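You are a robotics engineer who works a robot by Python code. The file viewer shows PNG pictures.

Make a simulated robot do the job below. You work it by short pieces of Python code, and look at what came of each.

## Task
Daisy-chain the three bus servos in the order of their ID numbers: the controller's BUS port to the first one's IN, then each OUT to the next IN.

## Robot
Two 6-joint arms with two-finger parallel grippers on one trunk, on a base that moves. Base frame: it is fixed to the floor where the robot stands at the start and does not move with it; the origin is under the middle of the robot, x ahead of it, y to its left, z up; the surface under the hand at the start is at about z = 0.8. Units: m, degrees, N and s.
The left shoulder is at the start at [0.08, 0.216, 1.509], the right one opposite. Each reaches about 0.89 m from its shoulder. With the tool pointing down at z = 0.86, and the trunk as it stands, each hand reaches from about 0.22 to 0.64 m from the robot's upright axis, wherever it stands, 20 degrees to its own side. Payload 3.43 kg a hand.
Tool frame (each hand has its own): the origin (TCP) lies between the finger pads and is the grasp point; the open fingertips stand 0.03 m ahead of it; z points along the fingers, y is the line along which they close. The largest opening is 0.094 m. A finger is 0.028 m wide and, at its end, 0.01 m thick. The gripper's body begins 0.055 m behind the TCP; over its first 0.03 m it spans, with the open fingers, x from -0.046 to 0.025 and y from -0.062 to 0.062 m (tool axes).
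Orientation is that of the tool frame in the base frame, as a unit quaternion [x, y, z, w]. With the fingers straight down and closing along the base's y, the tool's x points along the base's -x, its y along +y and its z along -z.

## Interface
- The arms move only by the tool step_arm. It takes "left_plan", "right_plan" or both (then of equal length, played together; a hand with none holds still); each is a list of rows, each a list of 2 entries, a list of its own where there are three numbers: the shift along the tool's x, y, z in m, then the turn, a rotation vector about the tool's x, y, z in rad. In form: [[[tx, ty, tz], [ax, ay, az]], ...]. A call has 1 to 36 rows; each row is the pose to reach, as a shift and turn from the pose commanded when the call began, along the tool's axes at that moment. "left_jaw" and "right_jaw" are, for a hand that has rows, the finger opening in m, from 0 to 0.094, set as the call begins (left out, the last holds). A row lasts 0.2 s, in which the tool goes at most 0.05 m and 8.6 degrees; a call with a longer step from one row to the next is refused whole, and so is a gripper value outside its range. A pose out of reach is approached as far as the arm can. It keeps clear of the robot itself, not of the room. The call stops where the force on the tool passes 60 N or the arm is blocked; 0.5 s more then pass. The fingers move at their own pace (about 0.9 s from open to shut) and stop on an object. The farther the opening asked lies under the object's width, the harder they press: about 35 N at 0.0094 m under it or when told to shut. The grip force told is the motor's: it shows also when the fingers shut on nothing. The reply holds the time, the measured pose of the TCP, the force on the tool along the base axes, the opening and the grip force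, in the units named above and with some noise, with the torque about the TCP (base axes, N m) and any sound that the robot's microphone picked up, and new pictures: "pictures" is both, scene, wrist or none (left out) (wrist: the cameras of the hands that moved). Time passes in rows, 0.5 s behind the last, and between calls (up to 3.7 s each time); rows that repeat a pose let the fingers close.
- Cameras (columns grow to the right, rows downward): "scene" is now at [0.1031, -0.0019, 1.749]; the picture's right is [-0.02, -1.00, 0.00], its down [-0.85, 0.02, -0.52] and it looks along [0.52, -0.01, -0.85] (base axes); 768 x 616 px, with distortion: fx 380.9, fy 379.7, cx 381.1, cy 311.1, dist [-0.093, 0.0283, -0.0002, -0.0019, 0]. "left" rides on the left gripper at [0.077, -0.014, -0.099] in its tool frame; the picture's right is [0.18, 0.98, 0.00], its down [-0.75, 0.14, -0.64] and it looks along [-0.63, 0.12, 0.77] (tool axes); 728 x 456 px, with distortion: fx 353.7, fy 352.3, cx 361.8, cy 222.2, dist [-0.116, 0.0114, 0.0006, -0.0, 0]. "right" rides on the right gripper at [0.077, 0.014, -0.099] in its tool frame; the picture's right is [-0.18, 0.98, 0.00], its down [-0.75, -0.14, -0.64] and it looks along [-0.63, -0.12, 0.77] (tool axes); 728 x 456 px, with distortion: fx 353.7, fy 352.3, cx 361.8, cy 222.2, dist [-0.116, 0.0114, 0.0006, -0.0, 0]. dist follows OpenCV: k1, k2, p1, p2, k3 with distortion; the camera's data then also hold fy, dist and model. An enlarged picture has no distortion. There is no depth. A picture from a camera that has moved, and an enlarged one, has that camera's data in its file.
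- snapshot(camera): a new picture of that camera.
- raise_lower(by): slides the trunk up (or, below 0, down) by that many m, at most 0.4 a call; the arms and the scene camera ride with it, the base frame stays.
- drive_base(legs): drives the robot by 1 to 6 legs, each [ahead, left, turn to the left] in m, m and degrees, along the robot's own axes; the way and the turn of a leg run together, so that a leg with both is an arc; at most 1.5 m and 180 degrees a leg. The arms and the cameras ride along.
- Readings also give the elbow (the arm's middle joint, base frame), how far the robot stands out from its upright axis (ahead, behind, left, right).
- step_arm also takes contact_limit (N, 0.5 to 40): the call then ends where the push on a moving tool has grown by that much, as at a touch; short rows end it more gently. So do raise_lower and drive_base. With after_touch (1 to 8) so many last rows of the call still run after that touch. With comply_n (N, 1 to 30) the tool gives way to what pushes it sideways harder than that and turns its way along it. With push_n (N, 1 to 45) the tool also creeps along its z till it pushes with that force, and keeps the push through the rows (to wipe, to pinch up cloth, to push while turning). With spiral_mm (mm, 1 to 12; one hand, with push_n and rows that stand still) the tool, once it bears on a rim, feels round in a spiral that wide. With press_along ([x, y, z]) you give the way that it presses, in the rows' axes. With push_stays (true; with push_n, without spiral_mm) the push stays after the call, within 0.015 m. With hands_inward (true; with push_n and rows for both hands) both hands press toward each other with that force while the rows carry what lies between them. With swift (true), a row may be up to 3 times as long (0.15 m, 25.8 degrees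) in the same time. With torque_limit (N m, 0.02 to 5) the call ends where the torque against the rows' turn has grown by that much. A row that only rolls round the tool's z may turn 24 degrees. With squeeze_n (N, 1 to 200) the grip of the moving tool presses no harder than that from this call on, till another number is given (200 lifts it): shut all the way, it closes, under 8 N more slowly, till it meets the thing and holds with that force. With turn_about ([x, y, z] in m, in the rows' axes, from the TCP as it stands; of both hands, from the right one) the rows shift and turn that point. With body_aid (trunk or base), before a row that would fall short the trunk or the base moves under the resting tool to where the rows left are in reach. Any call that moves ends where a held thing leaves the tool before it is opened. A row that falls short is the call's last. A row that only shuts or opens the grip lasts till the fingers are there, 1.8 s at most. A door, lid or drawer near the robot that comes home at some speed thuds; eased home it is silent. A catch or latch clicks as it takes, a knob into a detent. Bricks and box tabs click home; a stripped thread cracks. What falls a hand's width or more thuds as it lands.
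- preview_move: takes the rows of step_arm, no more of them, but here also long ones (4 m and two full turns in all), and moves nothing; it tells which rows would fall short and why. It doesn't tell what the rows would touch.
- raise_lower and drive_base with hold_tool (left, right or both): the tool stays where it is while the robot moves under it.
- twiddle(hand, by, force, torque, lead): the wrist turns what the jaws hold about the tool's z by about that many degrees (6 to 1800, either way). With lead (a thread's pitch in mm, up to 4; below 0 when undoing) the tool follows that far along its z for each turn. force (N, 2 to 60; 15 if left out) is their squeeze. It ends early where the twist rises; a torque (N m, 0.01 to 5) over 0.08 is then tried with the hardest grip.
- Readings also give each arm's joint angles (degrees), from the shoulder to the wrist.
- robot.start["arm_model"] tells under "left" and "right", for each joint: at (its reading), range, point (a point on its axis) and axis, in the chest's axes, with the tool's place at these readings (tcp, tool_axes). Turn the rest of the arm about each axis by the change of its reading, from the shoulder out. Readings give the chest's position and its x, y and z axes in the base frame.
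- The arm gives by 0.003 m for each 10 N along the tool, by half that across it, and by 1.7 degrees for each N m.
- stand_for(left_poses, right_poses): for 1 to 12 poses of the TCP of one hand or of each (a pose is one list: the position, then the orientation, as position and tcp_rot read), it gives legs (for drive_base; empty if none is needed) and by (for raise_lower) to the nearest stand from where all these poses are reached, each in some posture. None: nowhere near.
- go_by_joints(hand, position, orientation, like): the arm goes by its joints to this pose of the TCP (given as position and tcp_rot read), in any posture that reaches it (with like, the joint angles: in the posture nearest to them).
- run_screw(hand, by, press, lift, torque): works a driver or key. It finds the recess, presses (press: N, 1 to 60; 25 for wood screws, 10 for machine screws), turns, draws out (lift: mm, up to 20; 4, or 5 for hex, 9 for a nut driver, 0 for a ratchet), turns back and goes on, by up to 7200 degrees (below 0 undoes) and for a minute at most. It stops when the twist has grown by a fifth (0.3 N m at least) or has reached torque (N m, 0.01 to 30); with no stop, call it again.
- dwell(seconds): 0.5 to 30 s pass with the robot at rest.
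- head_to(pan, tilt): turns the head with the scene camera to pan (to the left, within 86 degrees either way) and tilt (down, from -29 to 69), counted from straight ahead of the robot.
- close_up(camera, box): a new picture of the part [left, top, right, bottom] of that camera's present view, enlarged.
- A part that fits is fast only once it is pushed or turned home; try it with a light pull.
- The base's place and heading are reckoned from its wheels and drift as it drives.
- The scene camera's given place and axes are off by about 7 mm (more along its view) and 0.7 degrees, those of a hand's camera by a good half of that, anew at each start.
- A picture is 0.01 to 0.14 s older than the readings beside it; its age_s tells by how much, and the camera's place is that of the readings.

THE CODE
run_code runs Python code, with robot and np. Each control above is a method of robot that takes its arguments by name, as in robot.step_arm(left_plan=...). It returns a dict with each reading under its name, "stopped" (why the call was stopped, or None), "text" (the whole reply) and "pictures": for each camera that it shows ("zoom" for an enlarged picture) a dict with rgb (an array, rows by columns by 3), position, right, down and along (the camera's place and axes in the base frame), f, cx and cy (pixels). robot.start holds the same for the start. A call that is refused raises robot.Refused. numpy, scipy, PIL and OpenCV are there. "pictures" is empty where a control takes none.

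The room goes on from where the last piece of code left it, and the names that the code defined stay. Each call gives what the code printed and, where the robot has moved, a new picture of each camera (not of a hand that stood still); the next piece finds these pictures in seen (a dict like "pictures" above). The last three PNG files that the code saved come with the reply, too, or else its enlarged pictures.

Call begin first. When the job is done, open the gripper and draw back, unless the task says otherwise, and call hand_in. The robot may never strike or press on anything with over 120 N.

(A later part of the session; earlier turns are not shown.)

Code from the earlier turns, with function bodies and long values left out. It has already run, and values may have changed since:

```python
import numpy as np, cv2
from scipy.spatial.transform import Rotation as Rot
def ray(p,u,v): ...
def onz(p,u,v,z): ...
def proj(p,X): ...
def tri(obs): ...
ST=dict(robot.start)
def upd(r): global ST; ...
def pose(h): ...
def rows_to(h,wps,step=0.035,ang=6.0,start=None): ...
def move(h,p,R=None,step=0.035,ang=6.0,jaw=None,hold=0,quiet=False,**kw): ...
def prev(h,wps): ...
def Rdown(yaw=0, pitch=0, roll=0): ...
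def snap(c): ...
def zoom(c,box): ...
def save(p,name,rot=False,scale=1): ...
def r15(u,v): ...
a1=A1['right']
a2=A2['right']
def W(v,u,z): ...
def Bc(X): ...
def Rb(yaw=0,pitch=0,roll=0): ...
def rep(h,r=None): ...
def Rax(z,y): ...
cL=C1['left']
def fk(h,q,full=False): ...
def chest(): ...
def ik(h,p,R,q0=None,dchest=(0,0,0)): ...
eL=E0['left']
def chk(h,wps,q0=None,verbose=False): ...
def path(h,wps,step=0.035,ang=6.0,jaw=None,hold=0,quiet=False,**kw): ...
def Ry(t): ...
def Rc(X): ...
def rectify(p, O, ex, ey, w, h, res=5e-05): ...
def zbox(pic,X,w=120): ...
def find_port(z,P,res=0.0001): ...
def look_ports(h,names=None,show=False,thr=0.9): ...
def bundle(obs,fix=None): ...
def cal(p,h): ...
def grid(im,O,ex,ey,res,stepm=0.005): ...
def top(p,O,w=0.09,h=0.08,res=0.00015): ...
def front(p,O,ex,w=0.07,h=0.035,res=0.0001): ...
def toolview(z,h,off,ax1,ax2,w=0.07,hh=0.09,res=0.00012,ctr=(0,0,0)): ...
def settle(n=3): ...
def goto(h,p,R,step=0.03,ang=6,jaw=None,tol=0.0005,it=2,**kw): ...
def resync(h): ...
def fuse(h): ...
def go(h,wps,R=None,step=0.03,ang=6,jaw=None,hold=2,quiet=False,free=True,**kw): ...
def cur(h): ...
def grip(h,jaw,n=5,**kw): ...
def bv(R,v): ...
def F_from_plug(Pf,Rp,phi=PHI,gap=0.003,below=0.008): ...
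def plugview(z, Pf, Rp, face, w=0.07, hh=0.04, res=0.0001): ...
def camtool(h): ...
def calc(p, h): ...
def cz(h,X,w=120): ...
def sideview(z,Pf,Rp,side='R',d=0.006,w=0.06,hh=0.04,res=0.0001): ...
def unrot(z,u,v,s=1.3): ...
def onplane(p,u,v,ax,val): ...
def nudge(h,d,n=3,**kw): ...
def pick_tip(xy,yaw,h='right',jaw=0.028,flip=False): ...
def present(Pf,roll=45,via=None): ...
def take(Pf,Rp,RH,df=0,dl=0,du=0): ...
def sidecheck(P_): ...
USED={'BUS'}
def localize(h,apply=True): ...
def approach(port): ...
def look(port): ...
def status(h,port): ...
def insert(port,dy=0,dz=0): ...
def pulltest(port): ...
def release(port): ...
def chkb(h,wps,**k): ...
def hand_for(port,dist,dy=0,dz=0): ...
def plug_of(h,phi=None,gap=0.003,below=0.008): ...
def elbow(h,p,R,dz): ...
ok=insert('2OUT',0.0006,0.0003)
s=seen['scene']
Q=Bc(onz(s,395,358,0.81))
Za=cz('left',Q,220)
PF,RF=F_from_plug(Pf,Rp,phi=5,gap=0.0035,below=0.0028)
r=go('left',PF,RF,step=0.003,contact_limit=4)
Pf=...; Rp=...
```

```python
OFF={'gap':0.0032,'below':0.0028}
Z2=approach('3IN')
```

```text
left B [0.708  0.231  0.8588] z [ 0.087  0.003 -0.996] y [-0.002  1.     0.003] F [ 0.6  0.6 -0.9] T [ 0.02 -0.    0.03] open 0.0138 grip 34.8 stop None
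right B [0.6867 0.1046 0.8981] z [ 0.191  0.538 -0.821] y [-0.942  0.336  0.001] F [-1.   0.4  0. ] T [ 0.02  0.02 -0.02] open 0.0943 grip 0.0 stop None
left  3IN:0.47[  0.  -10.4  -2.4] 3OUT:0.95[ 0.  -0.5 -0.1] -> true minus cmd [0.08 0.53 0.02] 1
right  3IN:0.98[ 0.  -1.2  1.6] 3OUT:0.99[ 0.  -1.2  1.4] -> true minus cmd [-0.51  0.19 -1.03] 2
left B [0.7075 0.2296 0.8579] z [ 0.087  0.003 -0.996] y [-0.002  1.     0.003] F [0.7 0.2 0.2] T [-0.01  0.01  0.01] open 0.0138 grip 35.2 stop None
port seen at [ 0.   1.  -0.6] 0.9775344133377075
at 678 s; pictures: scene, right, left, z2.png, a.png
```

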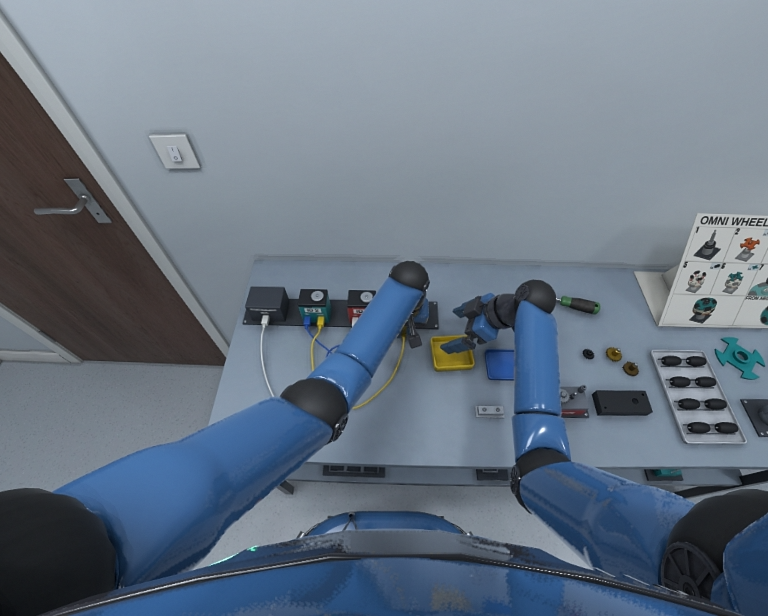

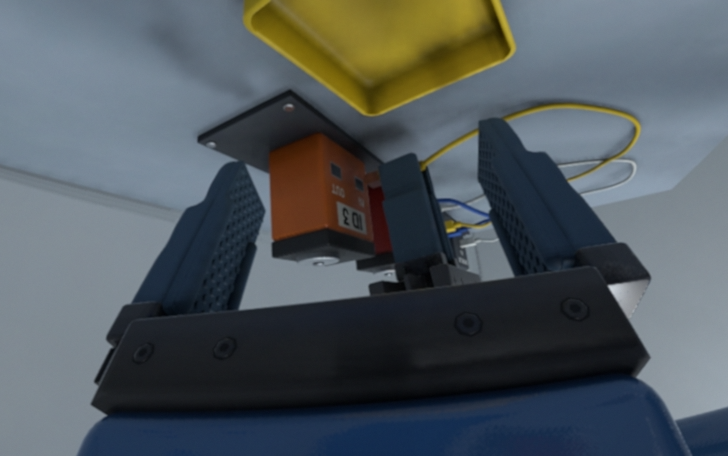

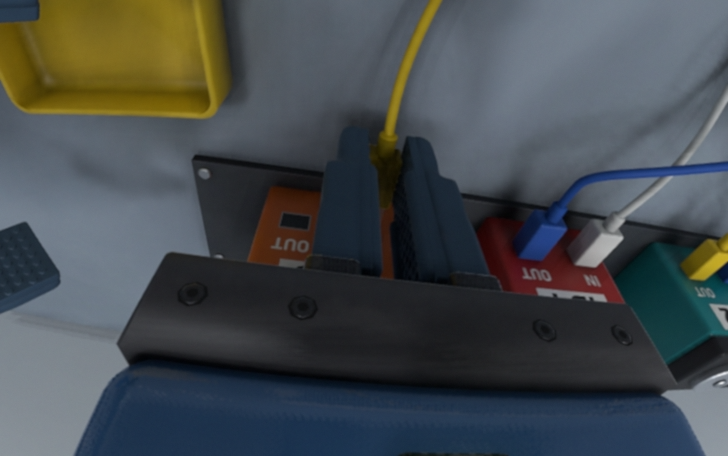

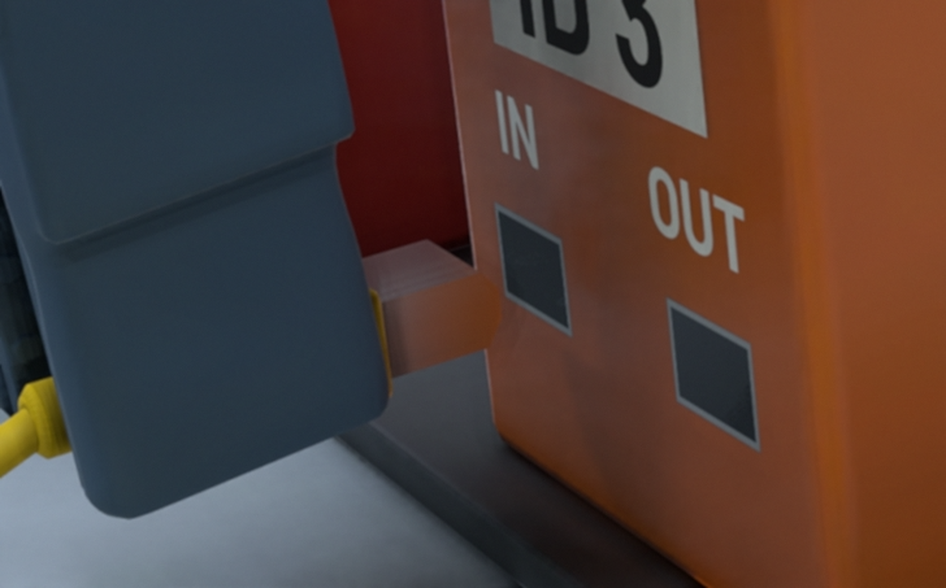

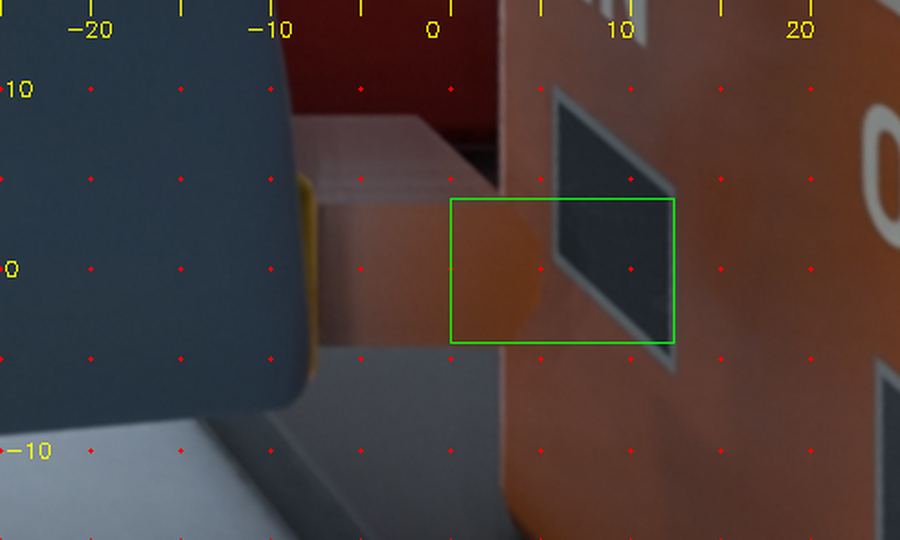

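```python
ok=insert('3IN',-0.0003,0.0001)
if ok: pulltest('3IN');release('3IN')
else: look('3IN')
```

```text
cmd [-13.   -0.3   0.1] meas [-12.9  -0.4   1. ] F [0.2 0.2 0.8] T [-0.05 -0.01  0.01] []
cmd [-11.5  -0.3   0.1] meas [-12.5   0.    1.1] F [-0.3  0.5  0. ] T [ 0.02 -0.    0.01] []
cmd [-10.   -0.3   0.1] meas [-10.4   1.4   1.4] F [-1.5 -0.4 -2.1] T [-0.01  0.05  0.03] []
cmd [-8.5 -0.3  0.1] meas [-9.2 -0.2  1.1] F [-3.5  1.4 -0.3] T [0.09 0.14 0.08] []
cmd [-7.  -0.3  0.1] meas [-8.7 -0.2  1.1] F [-3.9  2.4 -0.7] T [0.05 0.12 0.05] []
cmd [-5.5 -0.3  0.1] meas [-6.4  0.3  0.2] F [-2.3  0.7  0.1] T [-0.01  0.08  0.03] []
cmd [-4.  -0.3  0.1] meas [-5.9  0.3  0.3] F [-3.9  1.9 -1.1] T [0.04 0.13 0.05] []
cmd [-2.5 -0.3  0.1] meas [-5.7  0.3 -0.6] F [-6.1  1.8 -1.2] T [0.04 0.21 0.05] []
cmd [-1.  -0.3  0.1] meas [-5.1  0.9 -0.1] F [-7.6  0.5 -0.8] T [0.02 0.2  0.01] []
cmd [ 0.5 -0.3  0.1] meas [-4.1  0.7 -0.3] F [-9.1  1.5 -0.5] T [0.04 0.23 0.04] []
cmd [ 2.  -0.3  0.1] meas [-1.4  1.2 -0.7] F [-6.9  0.7  0.1] T [0.02 0.2  0.03] []
cmd [ 3.5 -0.3  0.1] meas [-1.1  1.2 -0.6] F [-7.8  2.   0. ] T [0.06 0.23 0.05] ['heard: snap']
cmd [ 5.  -0.3  0.1] meas [ 0.5 -0.1  0.1] F [-7.9  0.5  0.6] T [0.05 0.26 0.03] []
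cmd [ 6.5 -0.3  0.1] meas [ 0.7 -0.   0. ] F [-10.8   1.3  -0.2] T [0.08 0.26 0.04] []
cmd [ 8.  -0.3  0.1] meas [ 0.8 -0.1 -0. ] F [-14.5   1.1   3. ] T [0.06 0.23 0.03] []
cmd [ 9.5 -0.3  0.1] meas [ 0.7 -0.   0. ] F [-17.1   1.6   2.9] T [0.06 0.31 0.05] []
snapped True
cmd [ 3.5 -0.3  0.1] meas [0.8 0.  0. ] F [-7.4 -0.3  0.9] T [ 0.03  0.17 -0.01] []
cmd [ 2.5 -0.3  0.1] meas [ 0.7 -0.  -0. ] F [-3.3 -1.3 -1.7] T [-0.04  0.09 -0.01] []
cmd [ 1.5 -0.3  0.1] meas [ 0.7 -0.  -0. ] F [-2.3 -0.6 -1.9] T [-0.01  0.11 -0.03] []
cmd [ 0.5 -0.3  0.1] meas [ 0.7 -0.  -0.1] F [-1.4  3.2 -1.1] T [0.03 0.05 0.07] []
cmd [-0.5 -0.3  0.1] meas [ 0.7 -0.1 -0. ] F [ 1.6  3.4 -2. ] T [0.05 0.04 0.02] []
cmd [-1.5 -0.3  0.1] meas [ 0.7 -0.1  0. ] F [ 2.9  2.9 -5. ] T [0.09 0.06 0.05] []
cmd [ 0.5 -0.3  0.1] meas [ 0.6 -0.  -0.1] F [-0.2  3.  -1.6] T [0.03 0.04 0.07] []
cmd [ 2.5 -0.3  0.1] meas [ 0.7 -0.  -0. ] F [-5.8  3.3  0. ] T [0.1  0.12 0.03] []
cmd [ 4.5 -0.3  0.1] meas [ 0.6 -0.  -0. ] F [-9.2  2.5 -0.5] T [0.07 0.23 0.1 ] []
cmd [ 1.5 -0.3  0.1] meas [ 0.7 -0.   0. ] F [-3.4  3.1 -1.2] T [0.1  0.15 0.09] []
left B [0.7281 0.2298 0.8572] z [ 0.08   0.008 -0.997] y [-0.007  1.     0.007] F [ 1.5 -0.5 -0.7] T [ 0.03 -0.02  0.  ] open 0.0218 grip 0.2 stop None
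left B [0.6981 0.2304 0.9495] z [ 0.09  -0.003 -0.996] y [-0.004  1.    -0.003] F [-0.   0.1  0.7] T [-0.01  0.01 -0.03] open 0.0218 grip 0.2 stop None
at 708 s; pictures: scene, left, z2.png
```

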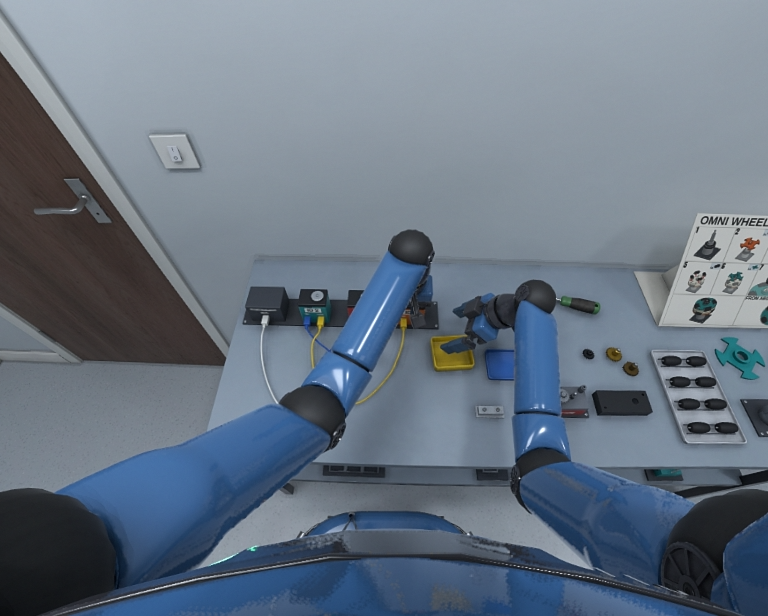

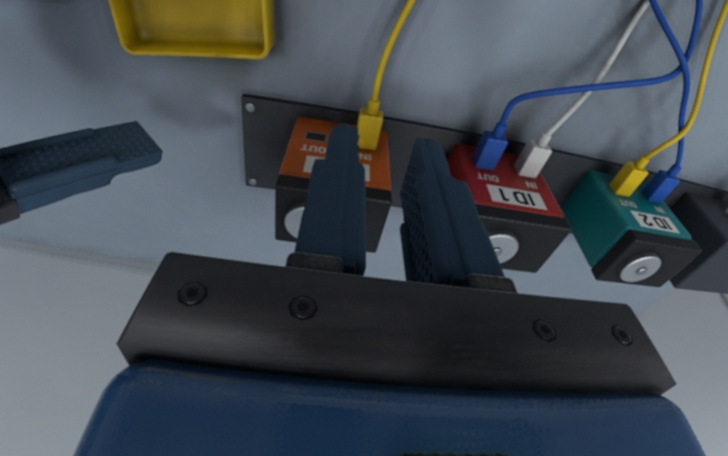

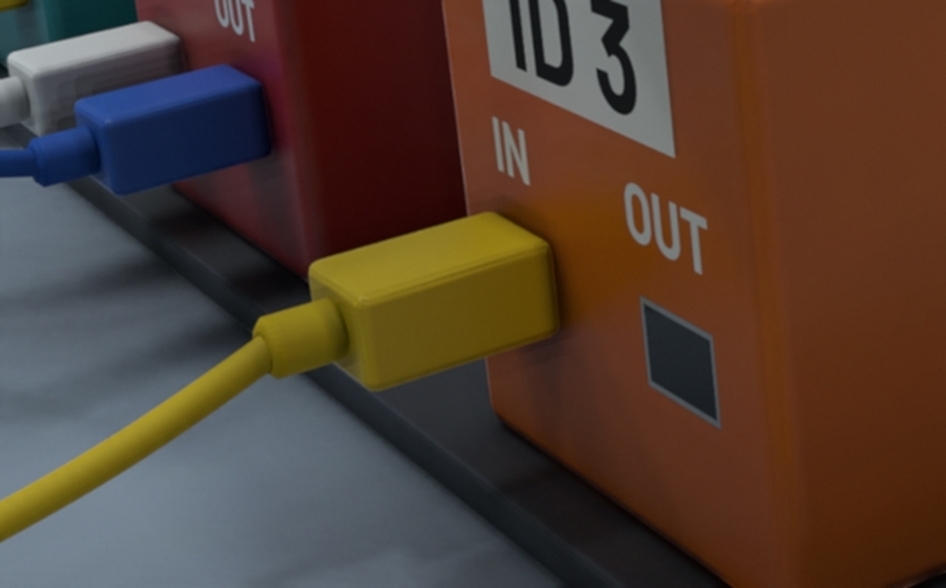

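```python
USED.add('3IN');PHI=15
go('right',np.array([0.62,-0.05,0.98]),Rb(30,20),quiet=True)
go('left',[(np.array([0.70,0.40,0.98]),Rb(0,20)),(np.array([0.66,0.68,1.02]),Rb(-20,25))],quiet=True)
Zs=zoom('scene',[210,255,490,475])
# first place of the card, from the early pictures, with the camera calibration
def T2(obs): return Bc(tri(obs)[0])
cl,el=cal(cL,'left'),cal(eL,'left')
Lc={n:T2([(cl,*a),(el,*b)]) for n,a,b in [('cardBL',(76.5,41),(287,66)),('backL',(282,124),(498,187)),('railFL',(349,133),(560,202)),('railBL',(417,170),(595,233))]}
b1,b2=cal(a1,'right'),cal(a2,'right')
Rc_={'railFR':Bc(onz(b1,*r15(530,569),0.80)),'railBR':Bc(onz(b1,*r15(616,521),0.80)),'backR':Bc(onz(b1,*r15(456,539),0.80)),'cardBR':Bc(onz(b1,*r15(212,658),0.80))}
print(Lc);print(Rc_)
sn=snap('scene')
for n,(u,v) in dict(railFL=(242.5,324),railFR=(439,329),tFL=(201,457),tF=(480,467),tBL=(256,260)).items():print(n,Bc(onz(sn,u,v,0.80)))
```

```text
{'cardBL': array([0.4788, 0.6317, 0.8018]), 'backL': array([0.6687, 0.6516, 0.8021]), 'railFL': array([0.7265, 0.6799, 0.8022]), 'railBL': array([0.8081, 0.6839, 0.8049])}
{'railFR': array([0.7496, 0.1758, 0.8   ]), 'railBR': array([0.832 , 0.1798, 0.8   ]), 'backR': array([0.7138, 0.2371, 0.8   ]), 'cardBR': array([0.5226, 0.2215, 0.8   ])}
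railFL [0.7421 0.6367 0.8   ]
railFR [0.7433 0.1251 0.8   ]
tFL [0.4017 0.651  0.8   ]
tF [0.4029 0.0543 0.8   ]
tBL [0.9649 0.6497 0.8   ]
at 714 s; pictures: scene, right, left, 769_zoom.png
```

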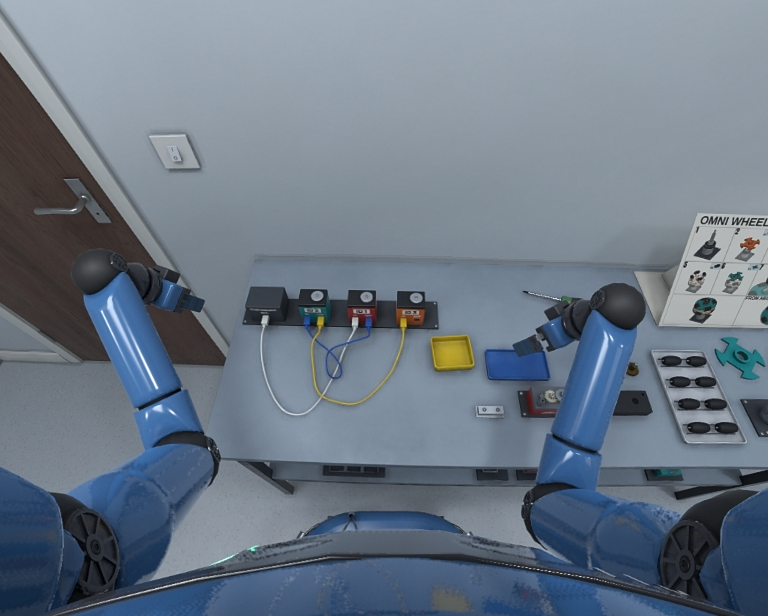

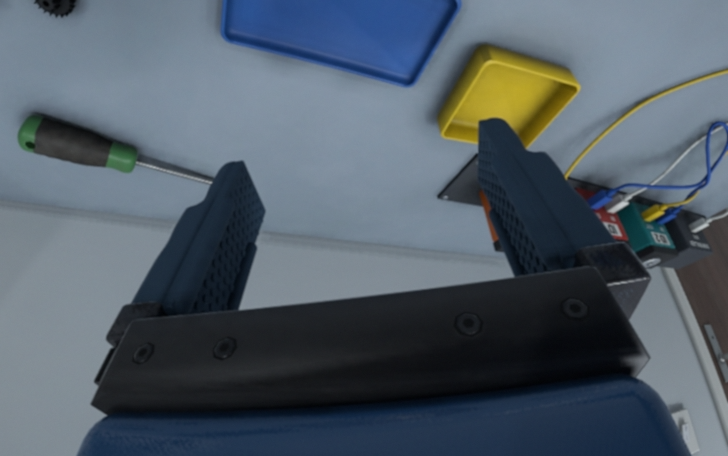

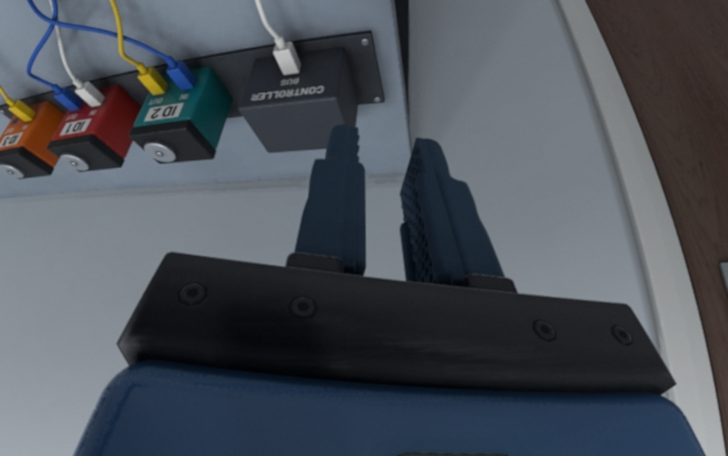

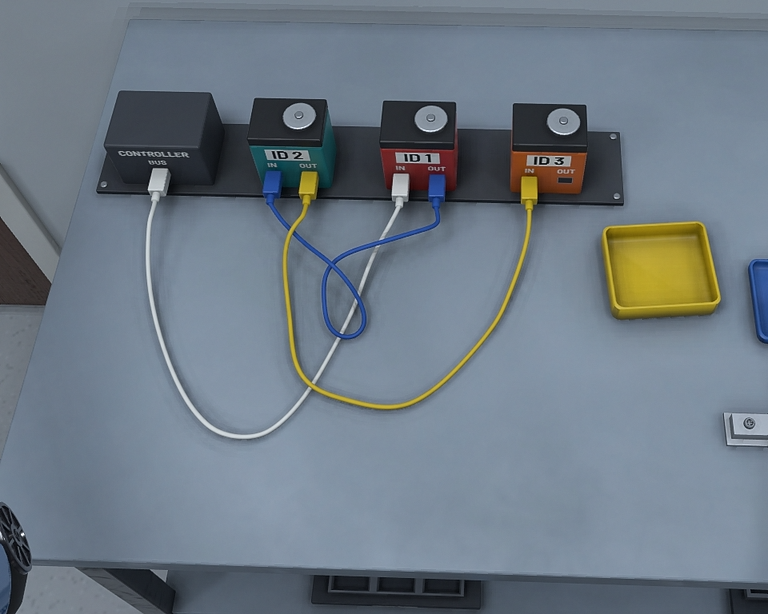

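```python
for n,(u,v) in dict(y=(385,407),w=(240,437),b=(348,338)).items():print(n,Bc(onz(Zs,u,v,0.803)))
go('right',np.array([0.70,-0.10,1.12]),Rb(20,40),quiet=True)
go('left',np.array([0.68,0.62,1.06]),Rb(-20,35),quiet=True)
r=upd(robot.raise_lower(by=-0.08));upd(robot.dwell(seconds=0.5));resync('right');resync('left');print(ST['chest position'])
for yaw in(90,-90):
    print(ik('left',W(0.535,0.34,0.831),Rb(yaw,0)),ik('left',W(0.535,0.34,0.87),Rb(yaw,0)),ik('left',W(0.87,0.335,0.865),Rb(yaw,0,-np.sign(yaw)*10)),bv(Rb(yaw,0,-np.sign(yaw)*10),[0,0,1]))
```

```text
y [0.5342 0.3397 0.803 ]
w [0.5045 0.4587 0.803 ]
b [0.5962 0.3773 0.803 ]
[0.2015, 0.1985, 1.3125]
(array([ -23.,    3.,    0.,  109.,   -0., -112.,  111.]), 0.0) (array([ -23.,    3.,    0.,  115.,   -0., -115.,  111.]), 0.06) (array([-14.,  63.,   0.,  12.,  -2., -64., 103.]), 0.049) [ 0.1736 -0.     -0.9848]
(array([ -23.,    3.,    0.,  109.,   -0., -112.,  -69.]), 0.0) (array([ -23.,    3.,    0.,  115.,   -0., -115.,  -69.]), 0.06) (array([-14.,  63.,   0.,  12.,  -2., -64., -77.]), 0.049) [ 0.1736  0.     -0.9848]
at 719 s; pictures: scene, right, left
```

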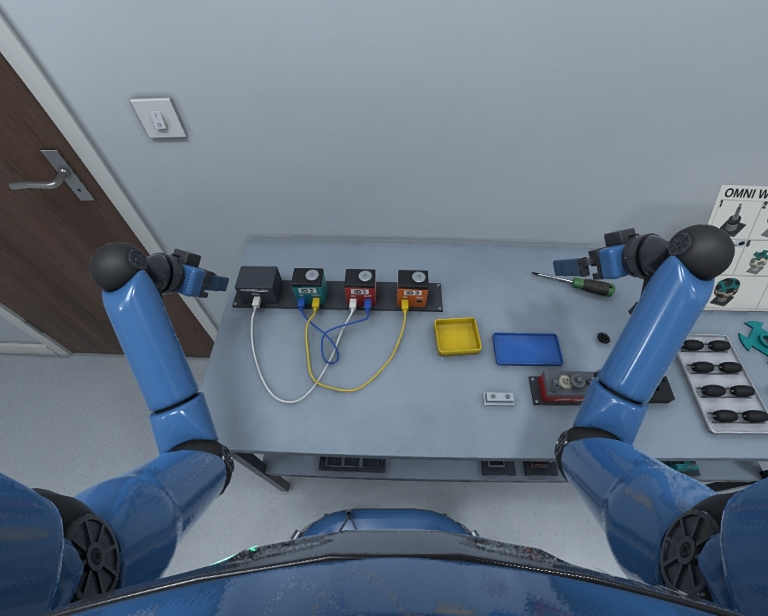

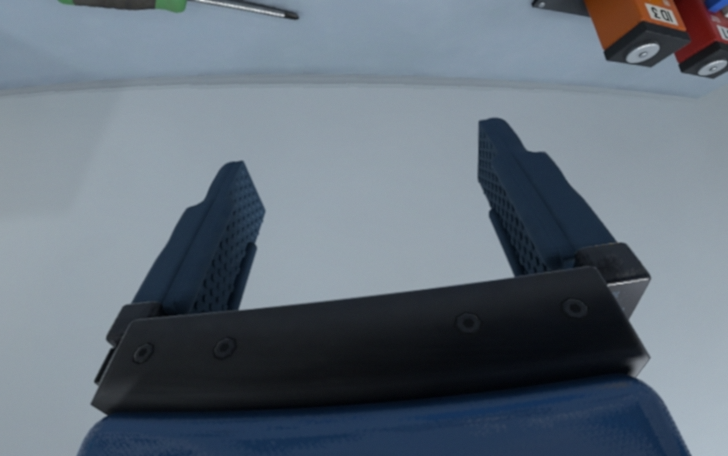

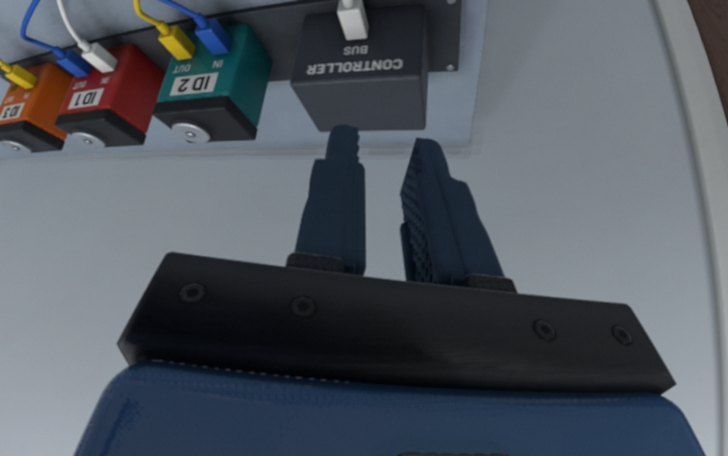

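```python
def Rl(l,yaw=-90): return Rb(0,l)*Rot.from_euler('z',-yaw,degrees=True)
print(bv(Rl(10),[0,0,1]),bv(Rl(10),[0,1,0]),bv(Rb(-90,0,10),[0,1,0]))
ARC=[(np.array([0.57,0.345,0.90]),Rl(15)),(np.array([0.66,0.338,0.975]),Rl(22)),(np.array([0.76,0.333,0.995]),Rl(22)),(np.array([0.84,0.333,0.95]),Rl(20)),(np.array([0.865,0.333,0.88]),Rl(18))]
H0=[(np.array([0.62,0.45,0.95]),Rl(25,-50)),(np.array([0.534,0.335,0.87]),Rl(12))]
chkb('left',H0+[(np.array([0.534,0.345,0.831]),Rl(2))]+ARC)
go('left',H0,jaw=0.024)
Q=np.array([0.534,0.35,0.803]);Za=cz('left',Q,260)
save(top(Za,Q,0.09,0.06,0.0001),'a.png')
```

```text
[ 0.1736  0.     -0.9848] [0.9848 0.     0.1736] [0.9848 0.     0.1736]
worst 0.0 at 0 of 33 end [-15.  50.   0.  40.  -4. -73. -76.]
left B [0.5337 0.3363 0.8701] z [ 0.208 -0.001 -0.978] y [0.978 0.002 0.208] F [-0.3 -0.3 -0.2] T [0.05 0.01 0.02] open 0.0237 grip 0.1 stop None
at 723 s; pictures: scene, left, a.png
```

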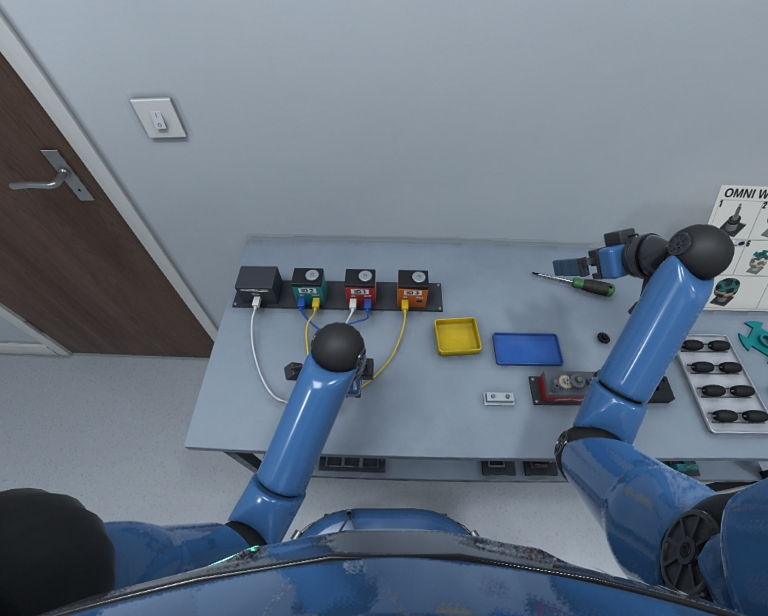

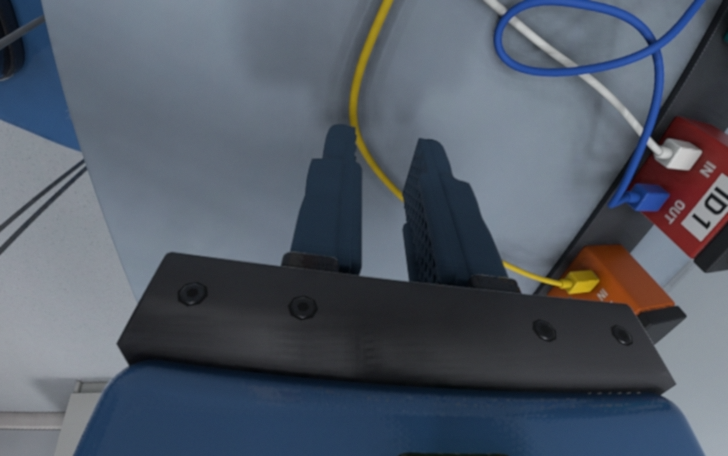

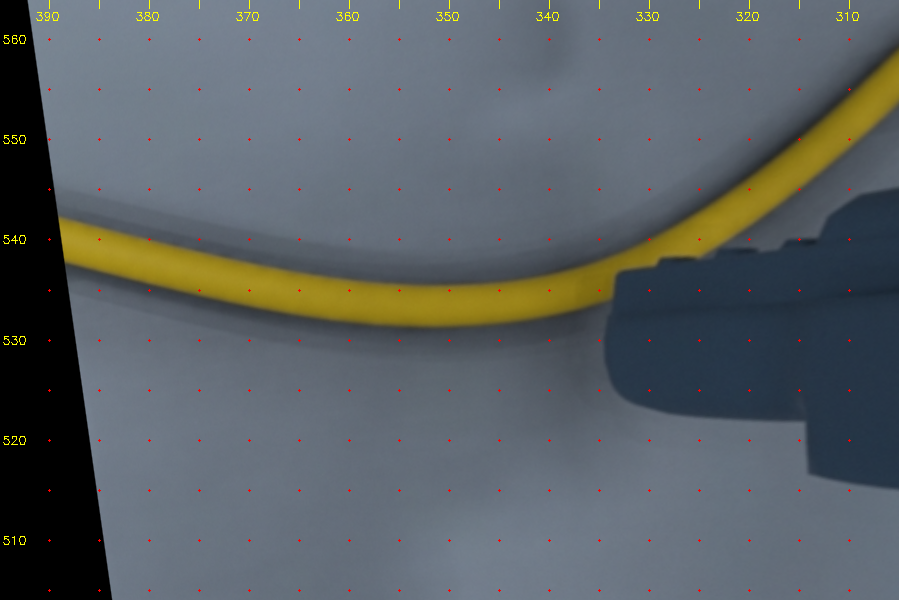

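```python
def pinch(v,u,yaw=-90,z0=0.8,lean=1):
    R=Rl(lean,yaw);T=np.array([v,u,z0+0.03])
    go('left',T+[0,0,0.009],R,step=0.01,quiet=True)
    r=go('left',T+[0,0,-0.002],R,step=0.001,contact_limit=2.5,free=False)
    P_,_=cur('left');go('left',P_+[0,0,0.0004],R,free=False,quiet=True)
    grip('left',0.008,3);grip('left',0.0,6,squeeze_n=12)
pinch(0.534,0.351)
r=go('left',ARC[:2],step=0.012,contact_limit=3)
```

```text
left B [0.5338 0.3504 0.8315] z [ 0.02   0.001 -1.   ] y [1.    0.002 0.02 ] F [-0.   0.6  0.8] T [0. 0. 0.] open 0.0237 grip 0.2 stop stopped in row 10 (left hand): the force on the tool changed by as much as was asked; the commanded pose now lies on the row's line, as far along as the tool got
left B [0.5343 0.351  0.8311] z [ 0.01   0.003 -1.   ] y [ 1.    -0.001  0.01 ] F [-0.4  0.1 -1.1] T [-0.   -0.02  0.  ] open 0.0074 grip 0.0 stop None
left B [0.534  0.3506 0.831 ] z [ 0.01   0.003 -1.   ] y [ 1.    -0.001  0.01 ] F [-0.3 -0.5 -0.3] T [-0.04  0.05  0.01] open 0.0034 grip 12.6 stop None
left B [0.6602 0.3377 0.9751] z [ 0.376  0.    -0.927] y [ 0.927 -0.006  0.376] F [-0.6 -0.6  0.2] T [ 0.03 -0.02  0.  ] open 0.0034 grip 13.0 stop None
at 739 s; pictures: scene, left
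```

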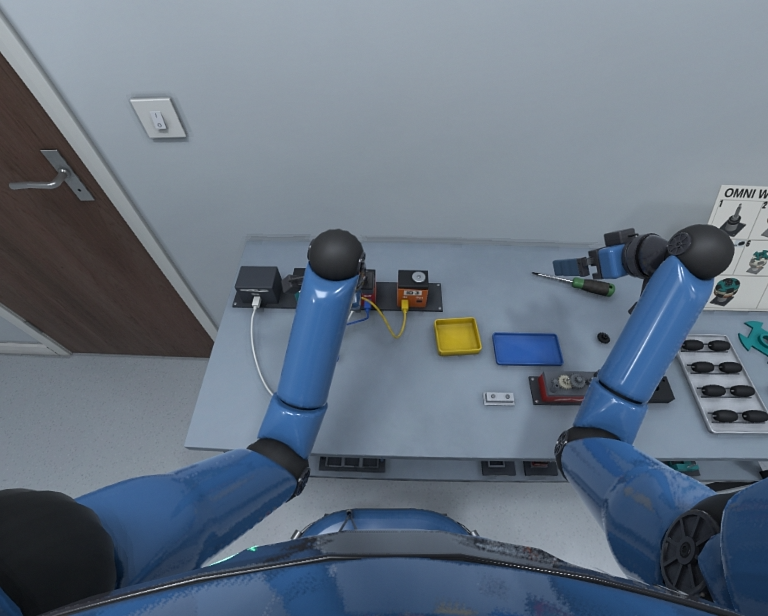

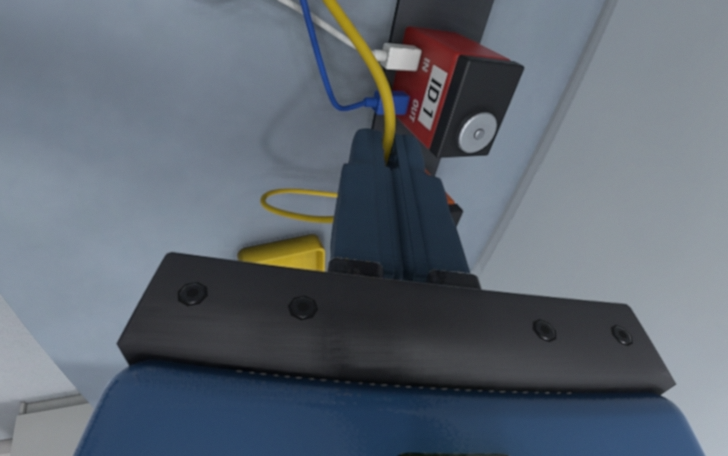

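```python
VIEW=(np.array([0.72,0.10,0.98]),Rb(75,25));print(ik('right',W(*VIEW[0]),VIEW[1]))
go('right',*VIEW)
r=go('left',ARC[2:],step=0.012,contact_limit=3)
save(snap('right'),'a.png',rot=True,scale=1.5)
```

```text
(array([   5.,   28.,    0.,   97.,   28., -115.,  -64.]), 0.031)
  !! off track right [-0.0017 -0.0292  0.0064] 8.852277344211751
t: 741.5
left_position: [0.7348, 0.0981, 0.9751]
left_tcp_rot: [0.803, 0.564, 0.111, 0.156]
left_ft_force: [0.4, -0.1, -0.5]
left_ft_torque: [-0.02, -0.04, 0.0]
left_opening: 0.0034
left_gripper_force
right B [0.7183 0.0708 0.9864] z [ 0.195  0.417 -0.888] y [-0.917  0.399 -0.015] F [ 0.1  0.  -0.1] T [-0.    0.01  0.  ] open 0.0943 grip 0.1 stop None
left B [0.8652 0.3313 0.8773] z [ 0.311 -0.002 -0.951] y [0.951 0.002 0.311] F [-0.1  0.1 -0.7] T [-0.02  0.05  0.  ] open 0.0034 grip 12.8 stop None
at 753 s; pictures: scene, right, left, a.png
```

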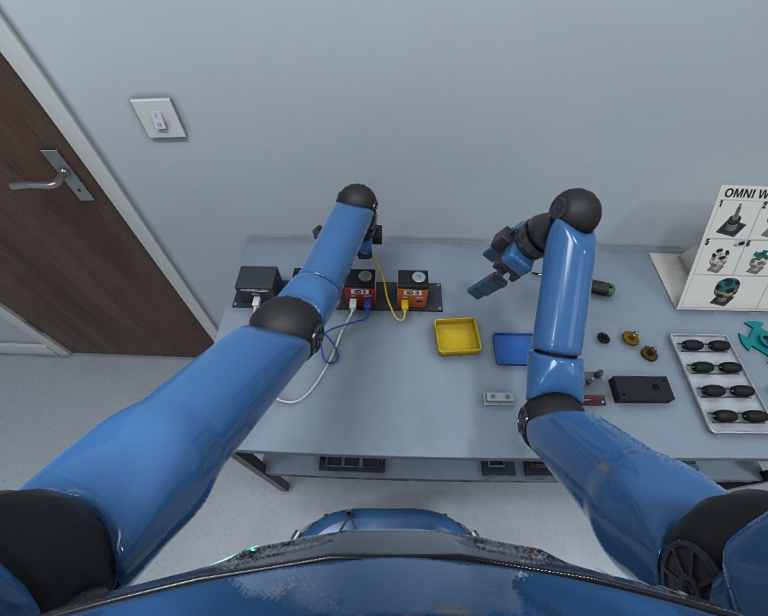

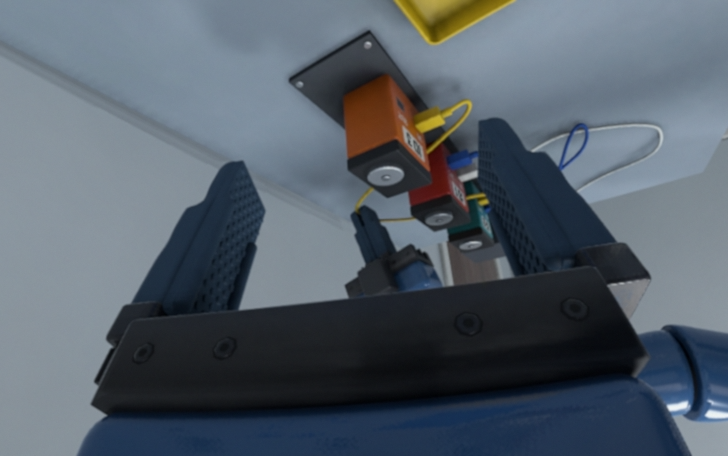

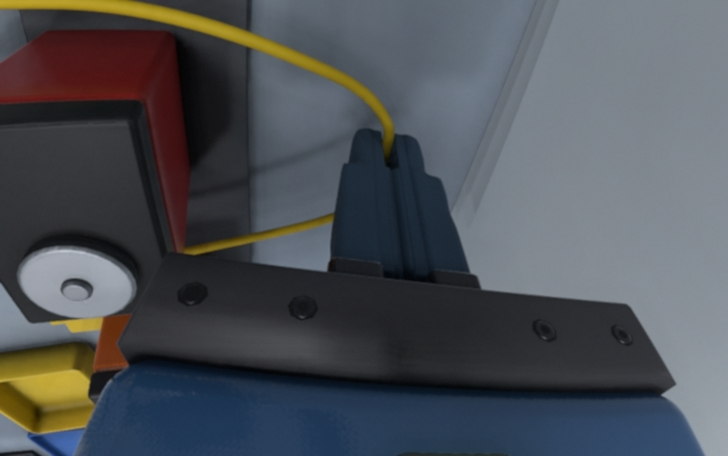

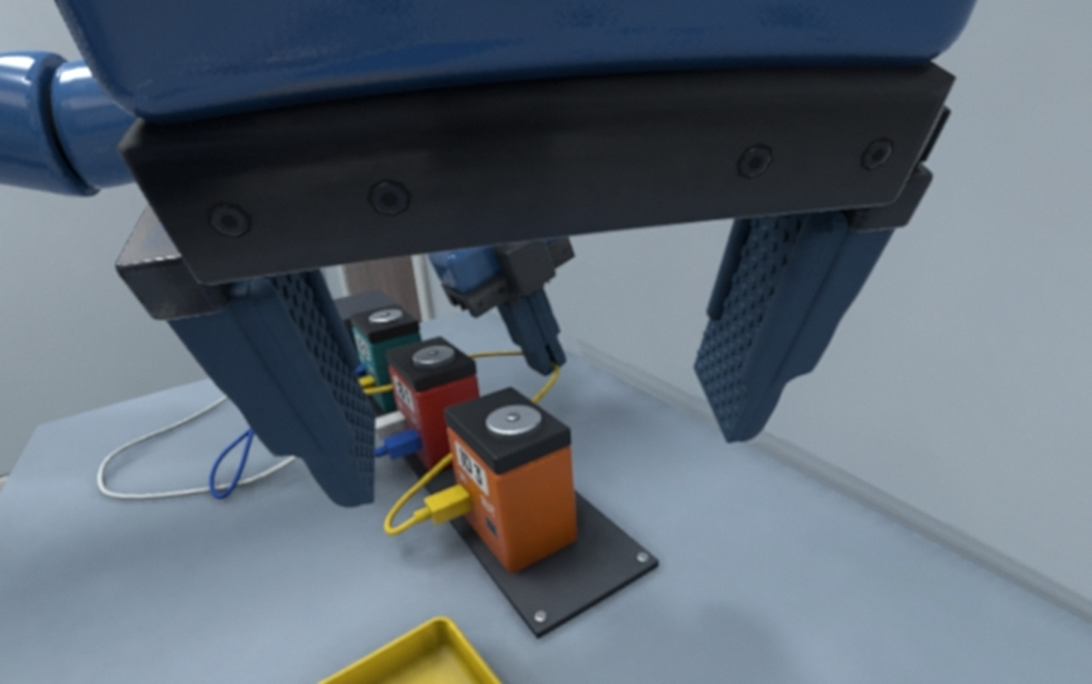

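```python
r=go('left',np.array([0.868,0.333,0.865]),Rl(17),step=0.005,contact_limit=3)
grip('left',0.02,4)
go('left',[(np.array([0.855,0.333,0.93]),Rl(20)),(np.array([0.76,0.36,0.98]),Rl(22)),(np.array([0.64,0.60,0.96]),Rl(25,-45))],step=0.02)
Zs=zoom('scene',[200,235,480,455])
```

```text
left B [0.8681 0.3334 0.8624] z [ 0.292  0.003 -0.956] y [0.956 0.005 0.292] F [ 0.3 -0.4  0. ] T [-0.05  0.    0.  ] open 0.0034 grip 13.1 stop None
left B [0.8678 0.3344 0.8652] z [ 0.291  0.001 -0.957] y [0.957 0.004 0.291] F [-0.7  0.5 -0.5] T [ 0.    0.   -0.02] open 0.0204 grip 0.3 stop None
left B [0.6413 0.6018 0.9621] z [ 0.418 -0.001 -0.908] y [0.643 0.706 0.296] F [0.8 0.1 1.1] T [0.03 0.   0.02] open 0.0204 grip 0.1 stop None
at 761 s; pictures: scene, left, 795_zoom.png
```

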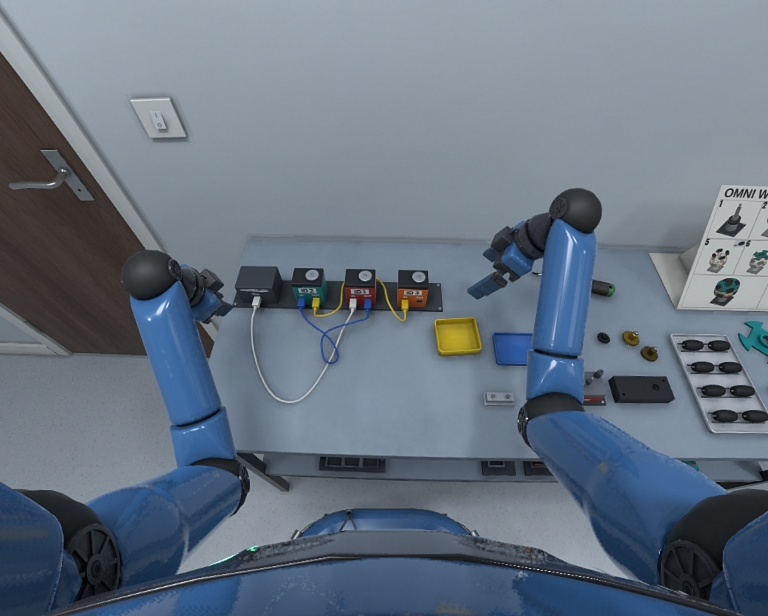

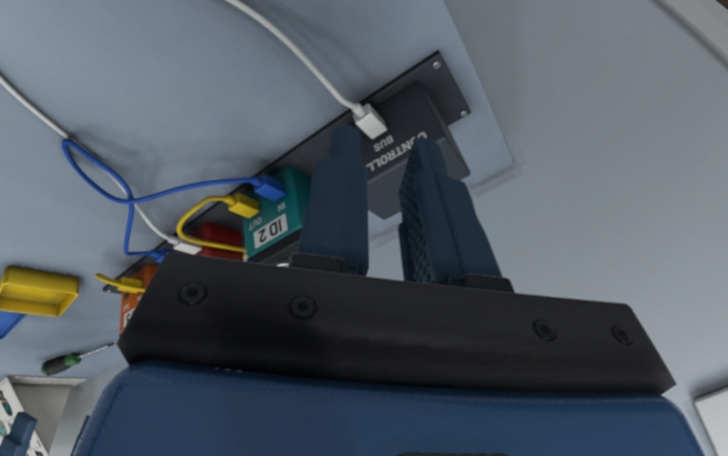

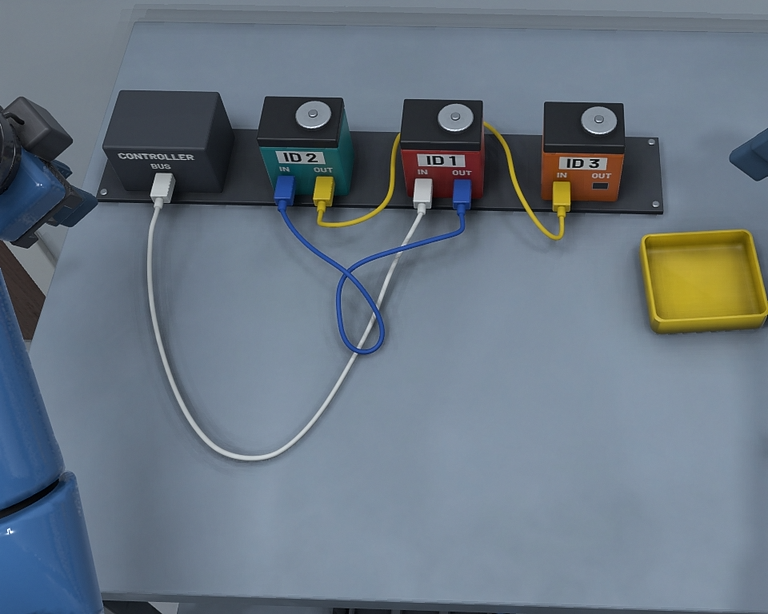

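```python
Za0=cz('left',np.array([0.61,0.385,0.81]),160)
go('left',[(np.array([0.60,0.45,0.93]),Rl(18,-70)),(np.array([0.595,0.36,0.885]),Rl(10))],jaw=0.04)
Q=np.array([0.615,0.385,0.806]);Za=cz('left',Q,330)
save(np.hstack([top(Za,Q,0.08,0.08,0.00013),top(Zs,Q,0.08,0.08,0.00013)]),'a.png')
```

```text
left B [0.5932 0.3611 0.884 ] z [ 0.175 -0.001 -0.985] y [0.985 0.002 0.175] F [ 0.3 -0.3 -0.2] T [0.01 0.   0.  ] open 0.0403 grip 0.1 stop None
at 763 s; pictures: scene, left, a.png
```

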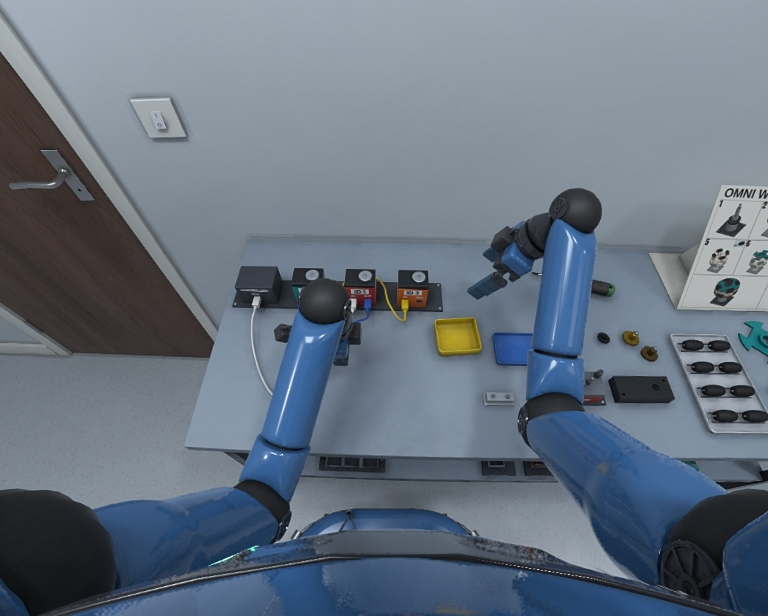

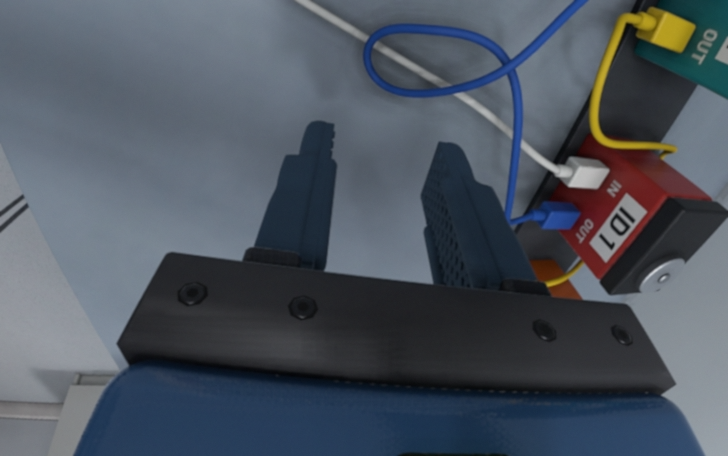

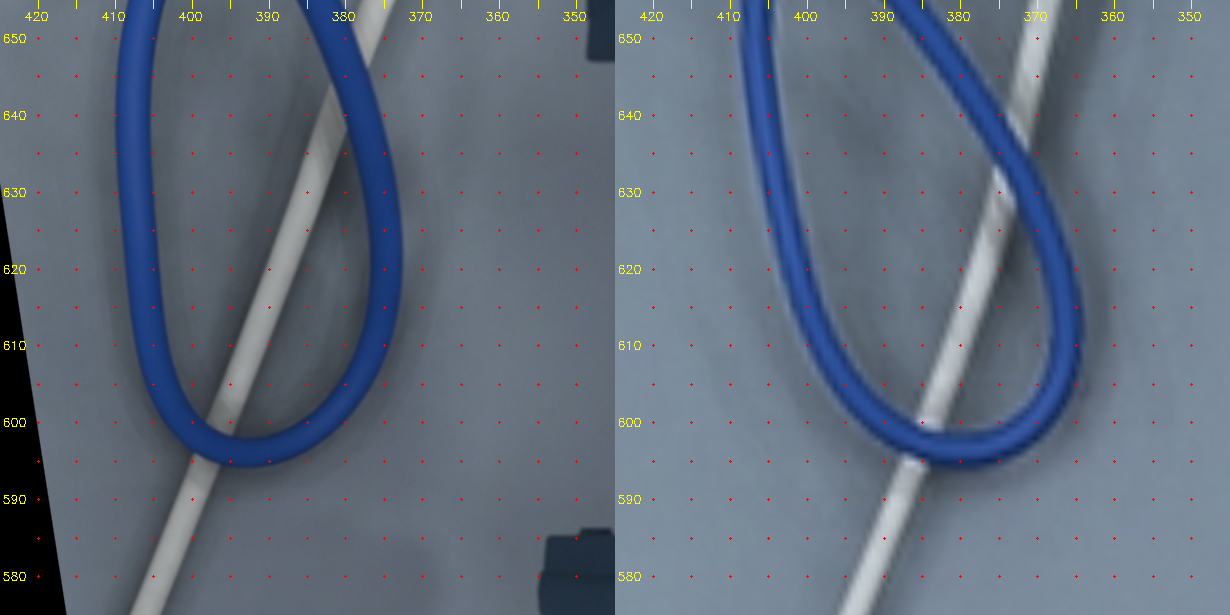

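```python
R0=Rb(5,5)
go('left',[(np.array([0.615,0.378,0.885]),Rb(-40,8)),(np.array([0.619,0.378,0.87]),R0)],jaw=0.018,quiet=True)
r=go('left',np.array([0.619,0.378,0.8395]),R0,step=0.004,contact_limit=2.5)
save(snap('left'),'a.png',rot=True,scale=1.3)
grip('left',0.008,3);grip('left',0.0,6)
r=go('left',np.array([0.635,0.385,0.89]),Rb(0,10),step=0.008,contact_limit=3)
```

```text
left B [0.6182 0.3758 0.8374] z [ 0.086  0.01  -0.996] y [-0.087  0.996  0.003] F [-0.1 -0.5 -0.6] T [-0.01  0.03  0.  ] open 0.0191 grip 0.0 stop None
left B [0.6182 0.3759 0.8377] z [ 0.082  0.008 -0.997] y [-0.087  0.996  0.   ] F [ 0.1 -0.2  0.4] T [-0.02  0.02  0.01] open 0.0082 grip 0.0 stop None
left B [0.6186 0.3759 0.8378] z [ 0.08   0.007 -0.997] y [-0.087  0.996  0.   ] F [-0.6  0.2  0.3] T [-0.02 -0.01  0.  ] open 0.0036 grip 11.8 stop None
left B [0.6337 0.3841 0.8897] z [ 0.168 -0.002 -0.986] y [ 0.001  1.    -0.001] F [ 0.1  0.6 -0.2] T [ 0.01  0.01 -0.03] open 0.0036 grip 12.0 stop None
at 777 s; pictures: scene, left, a.png
```

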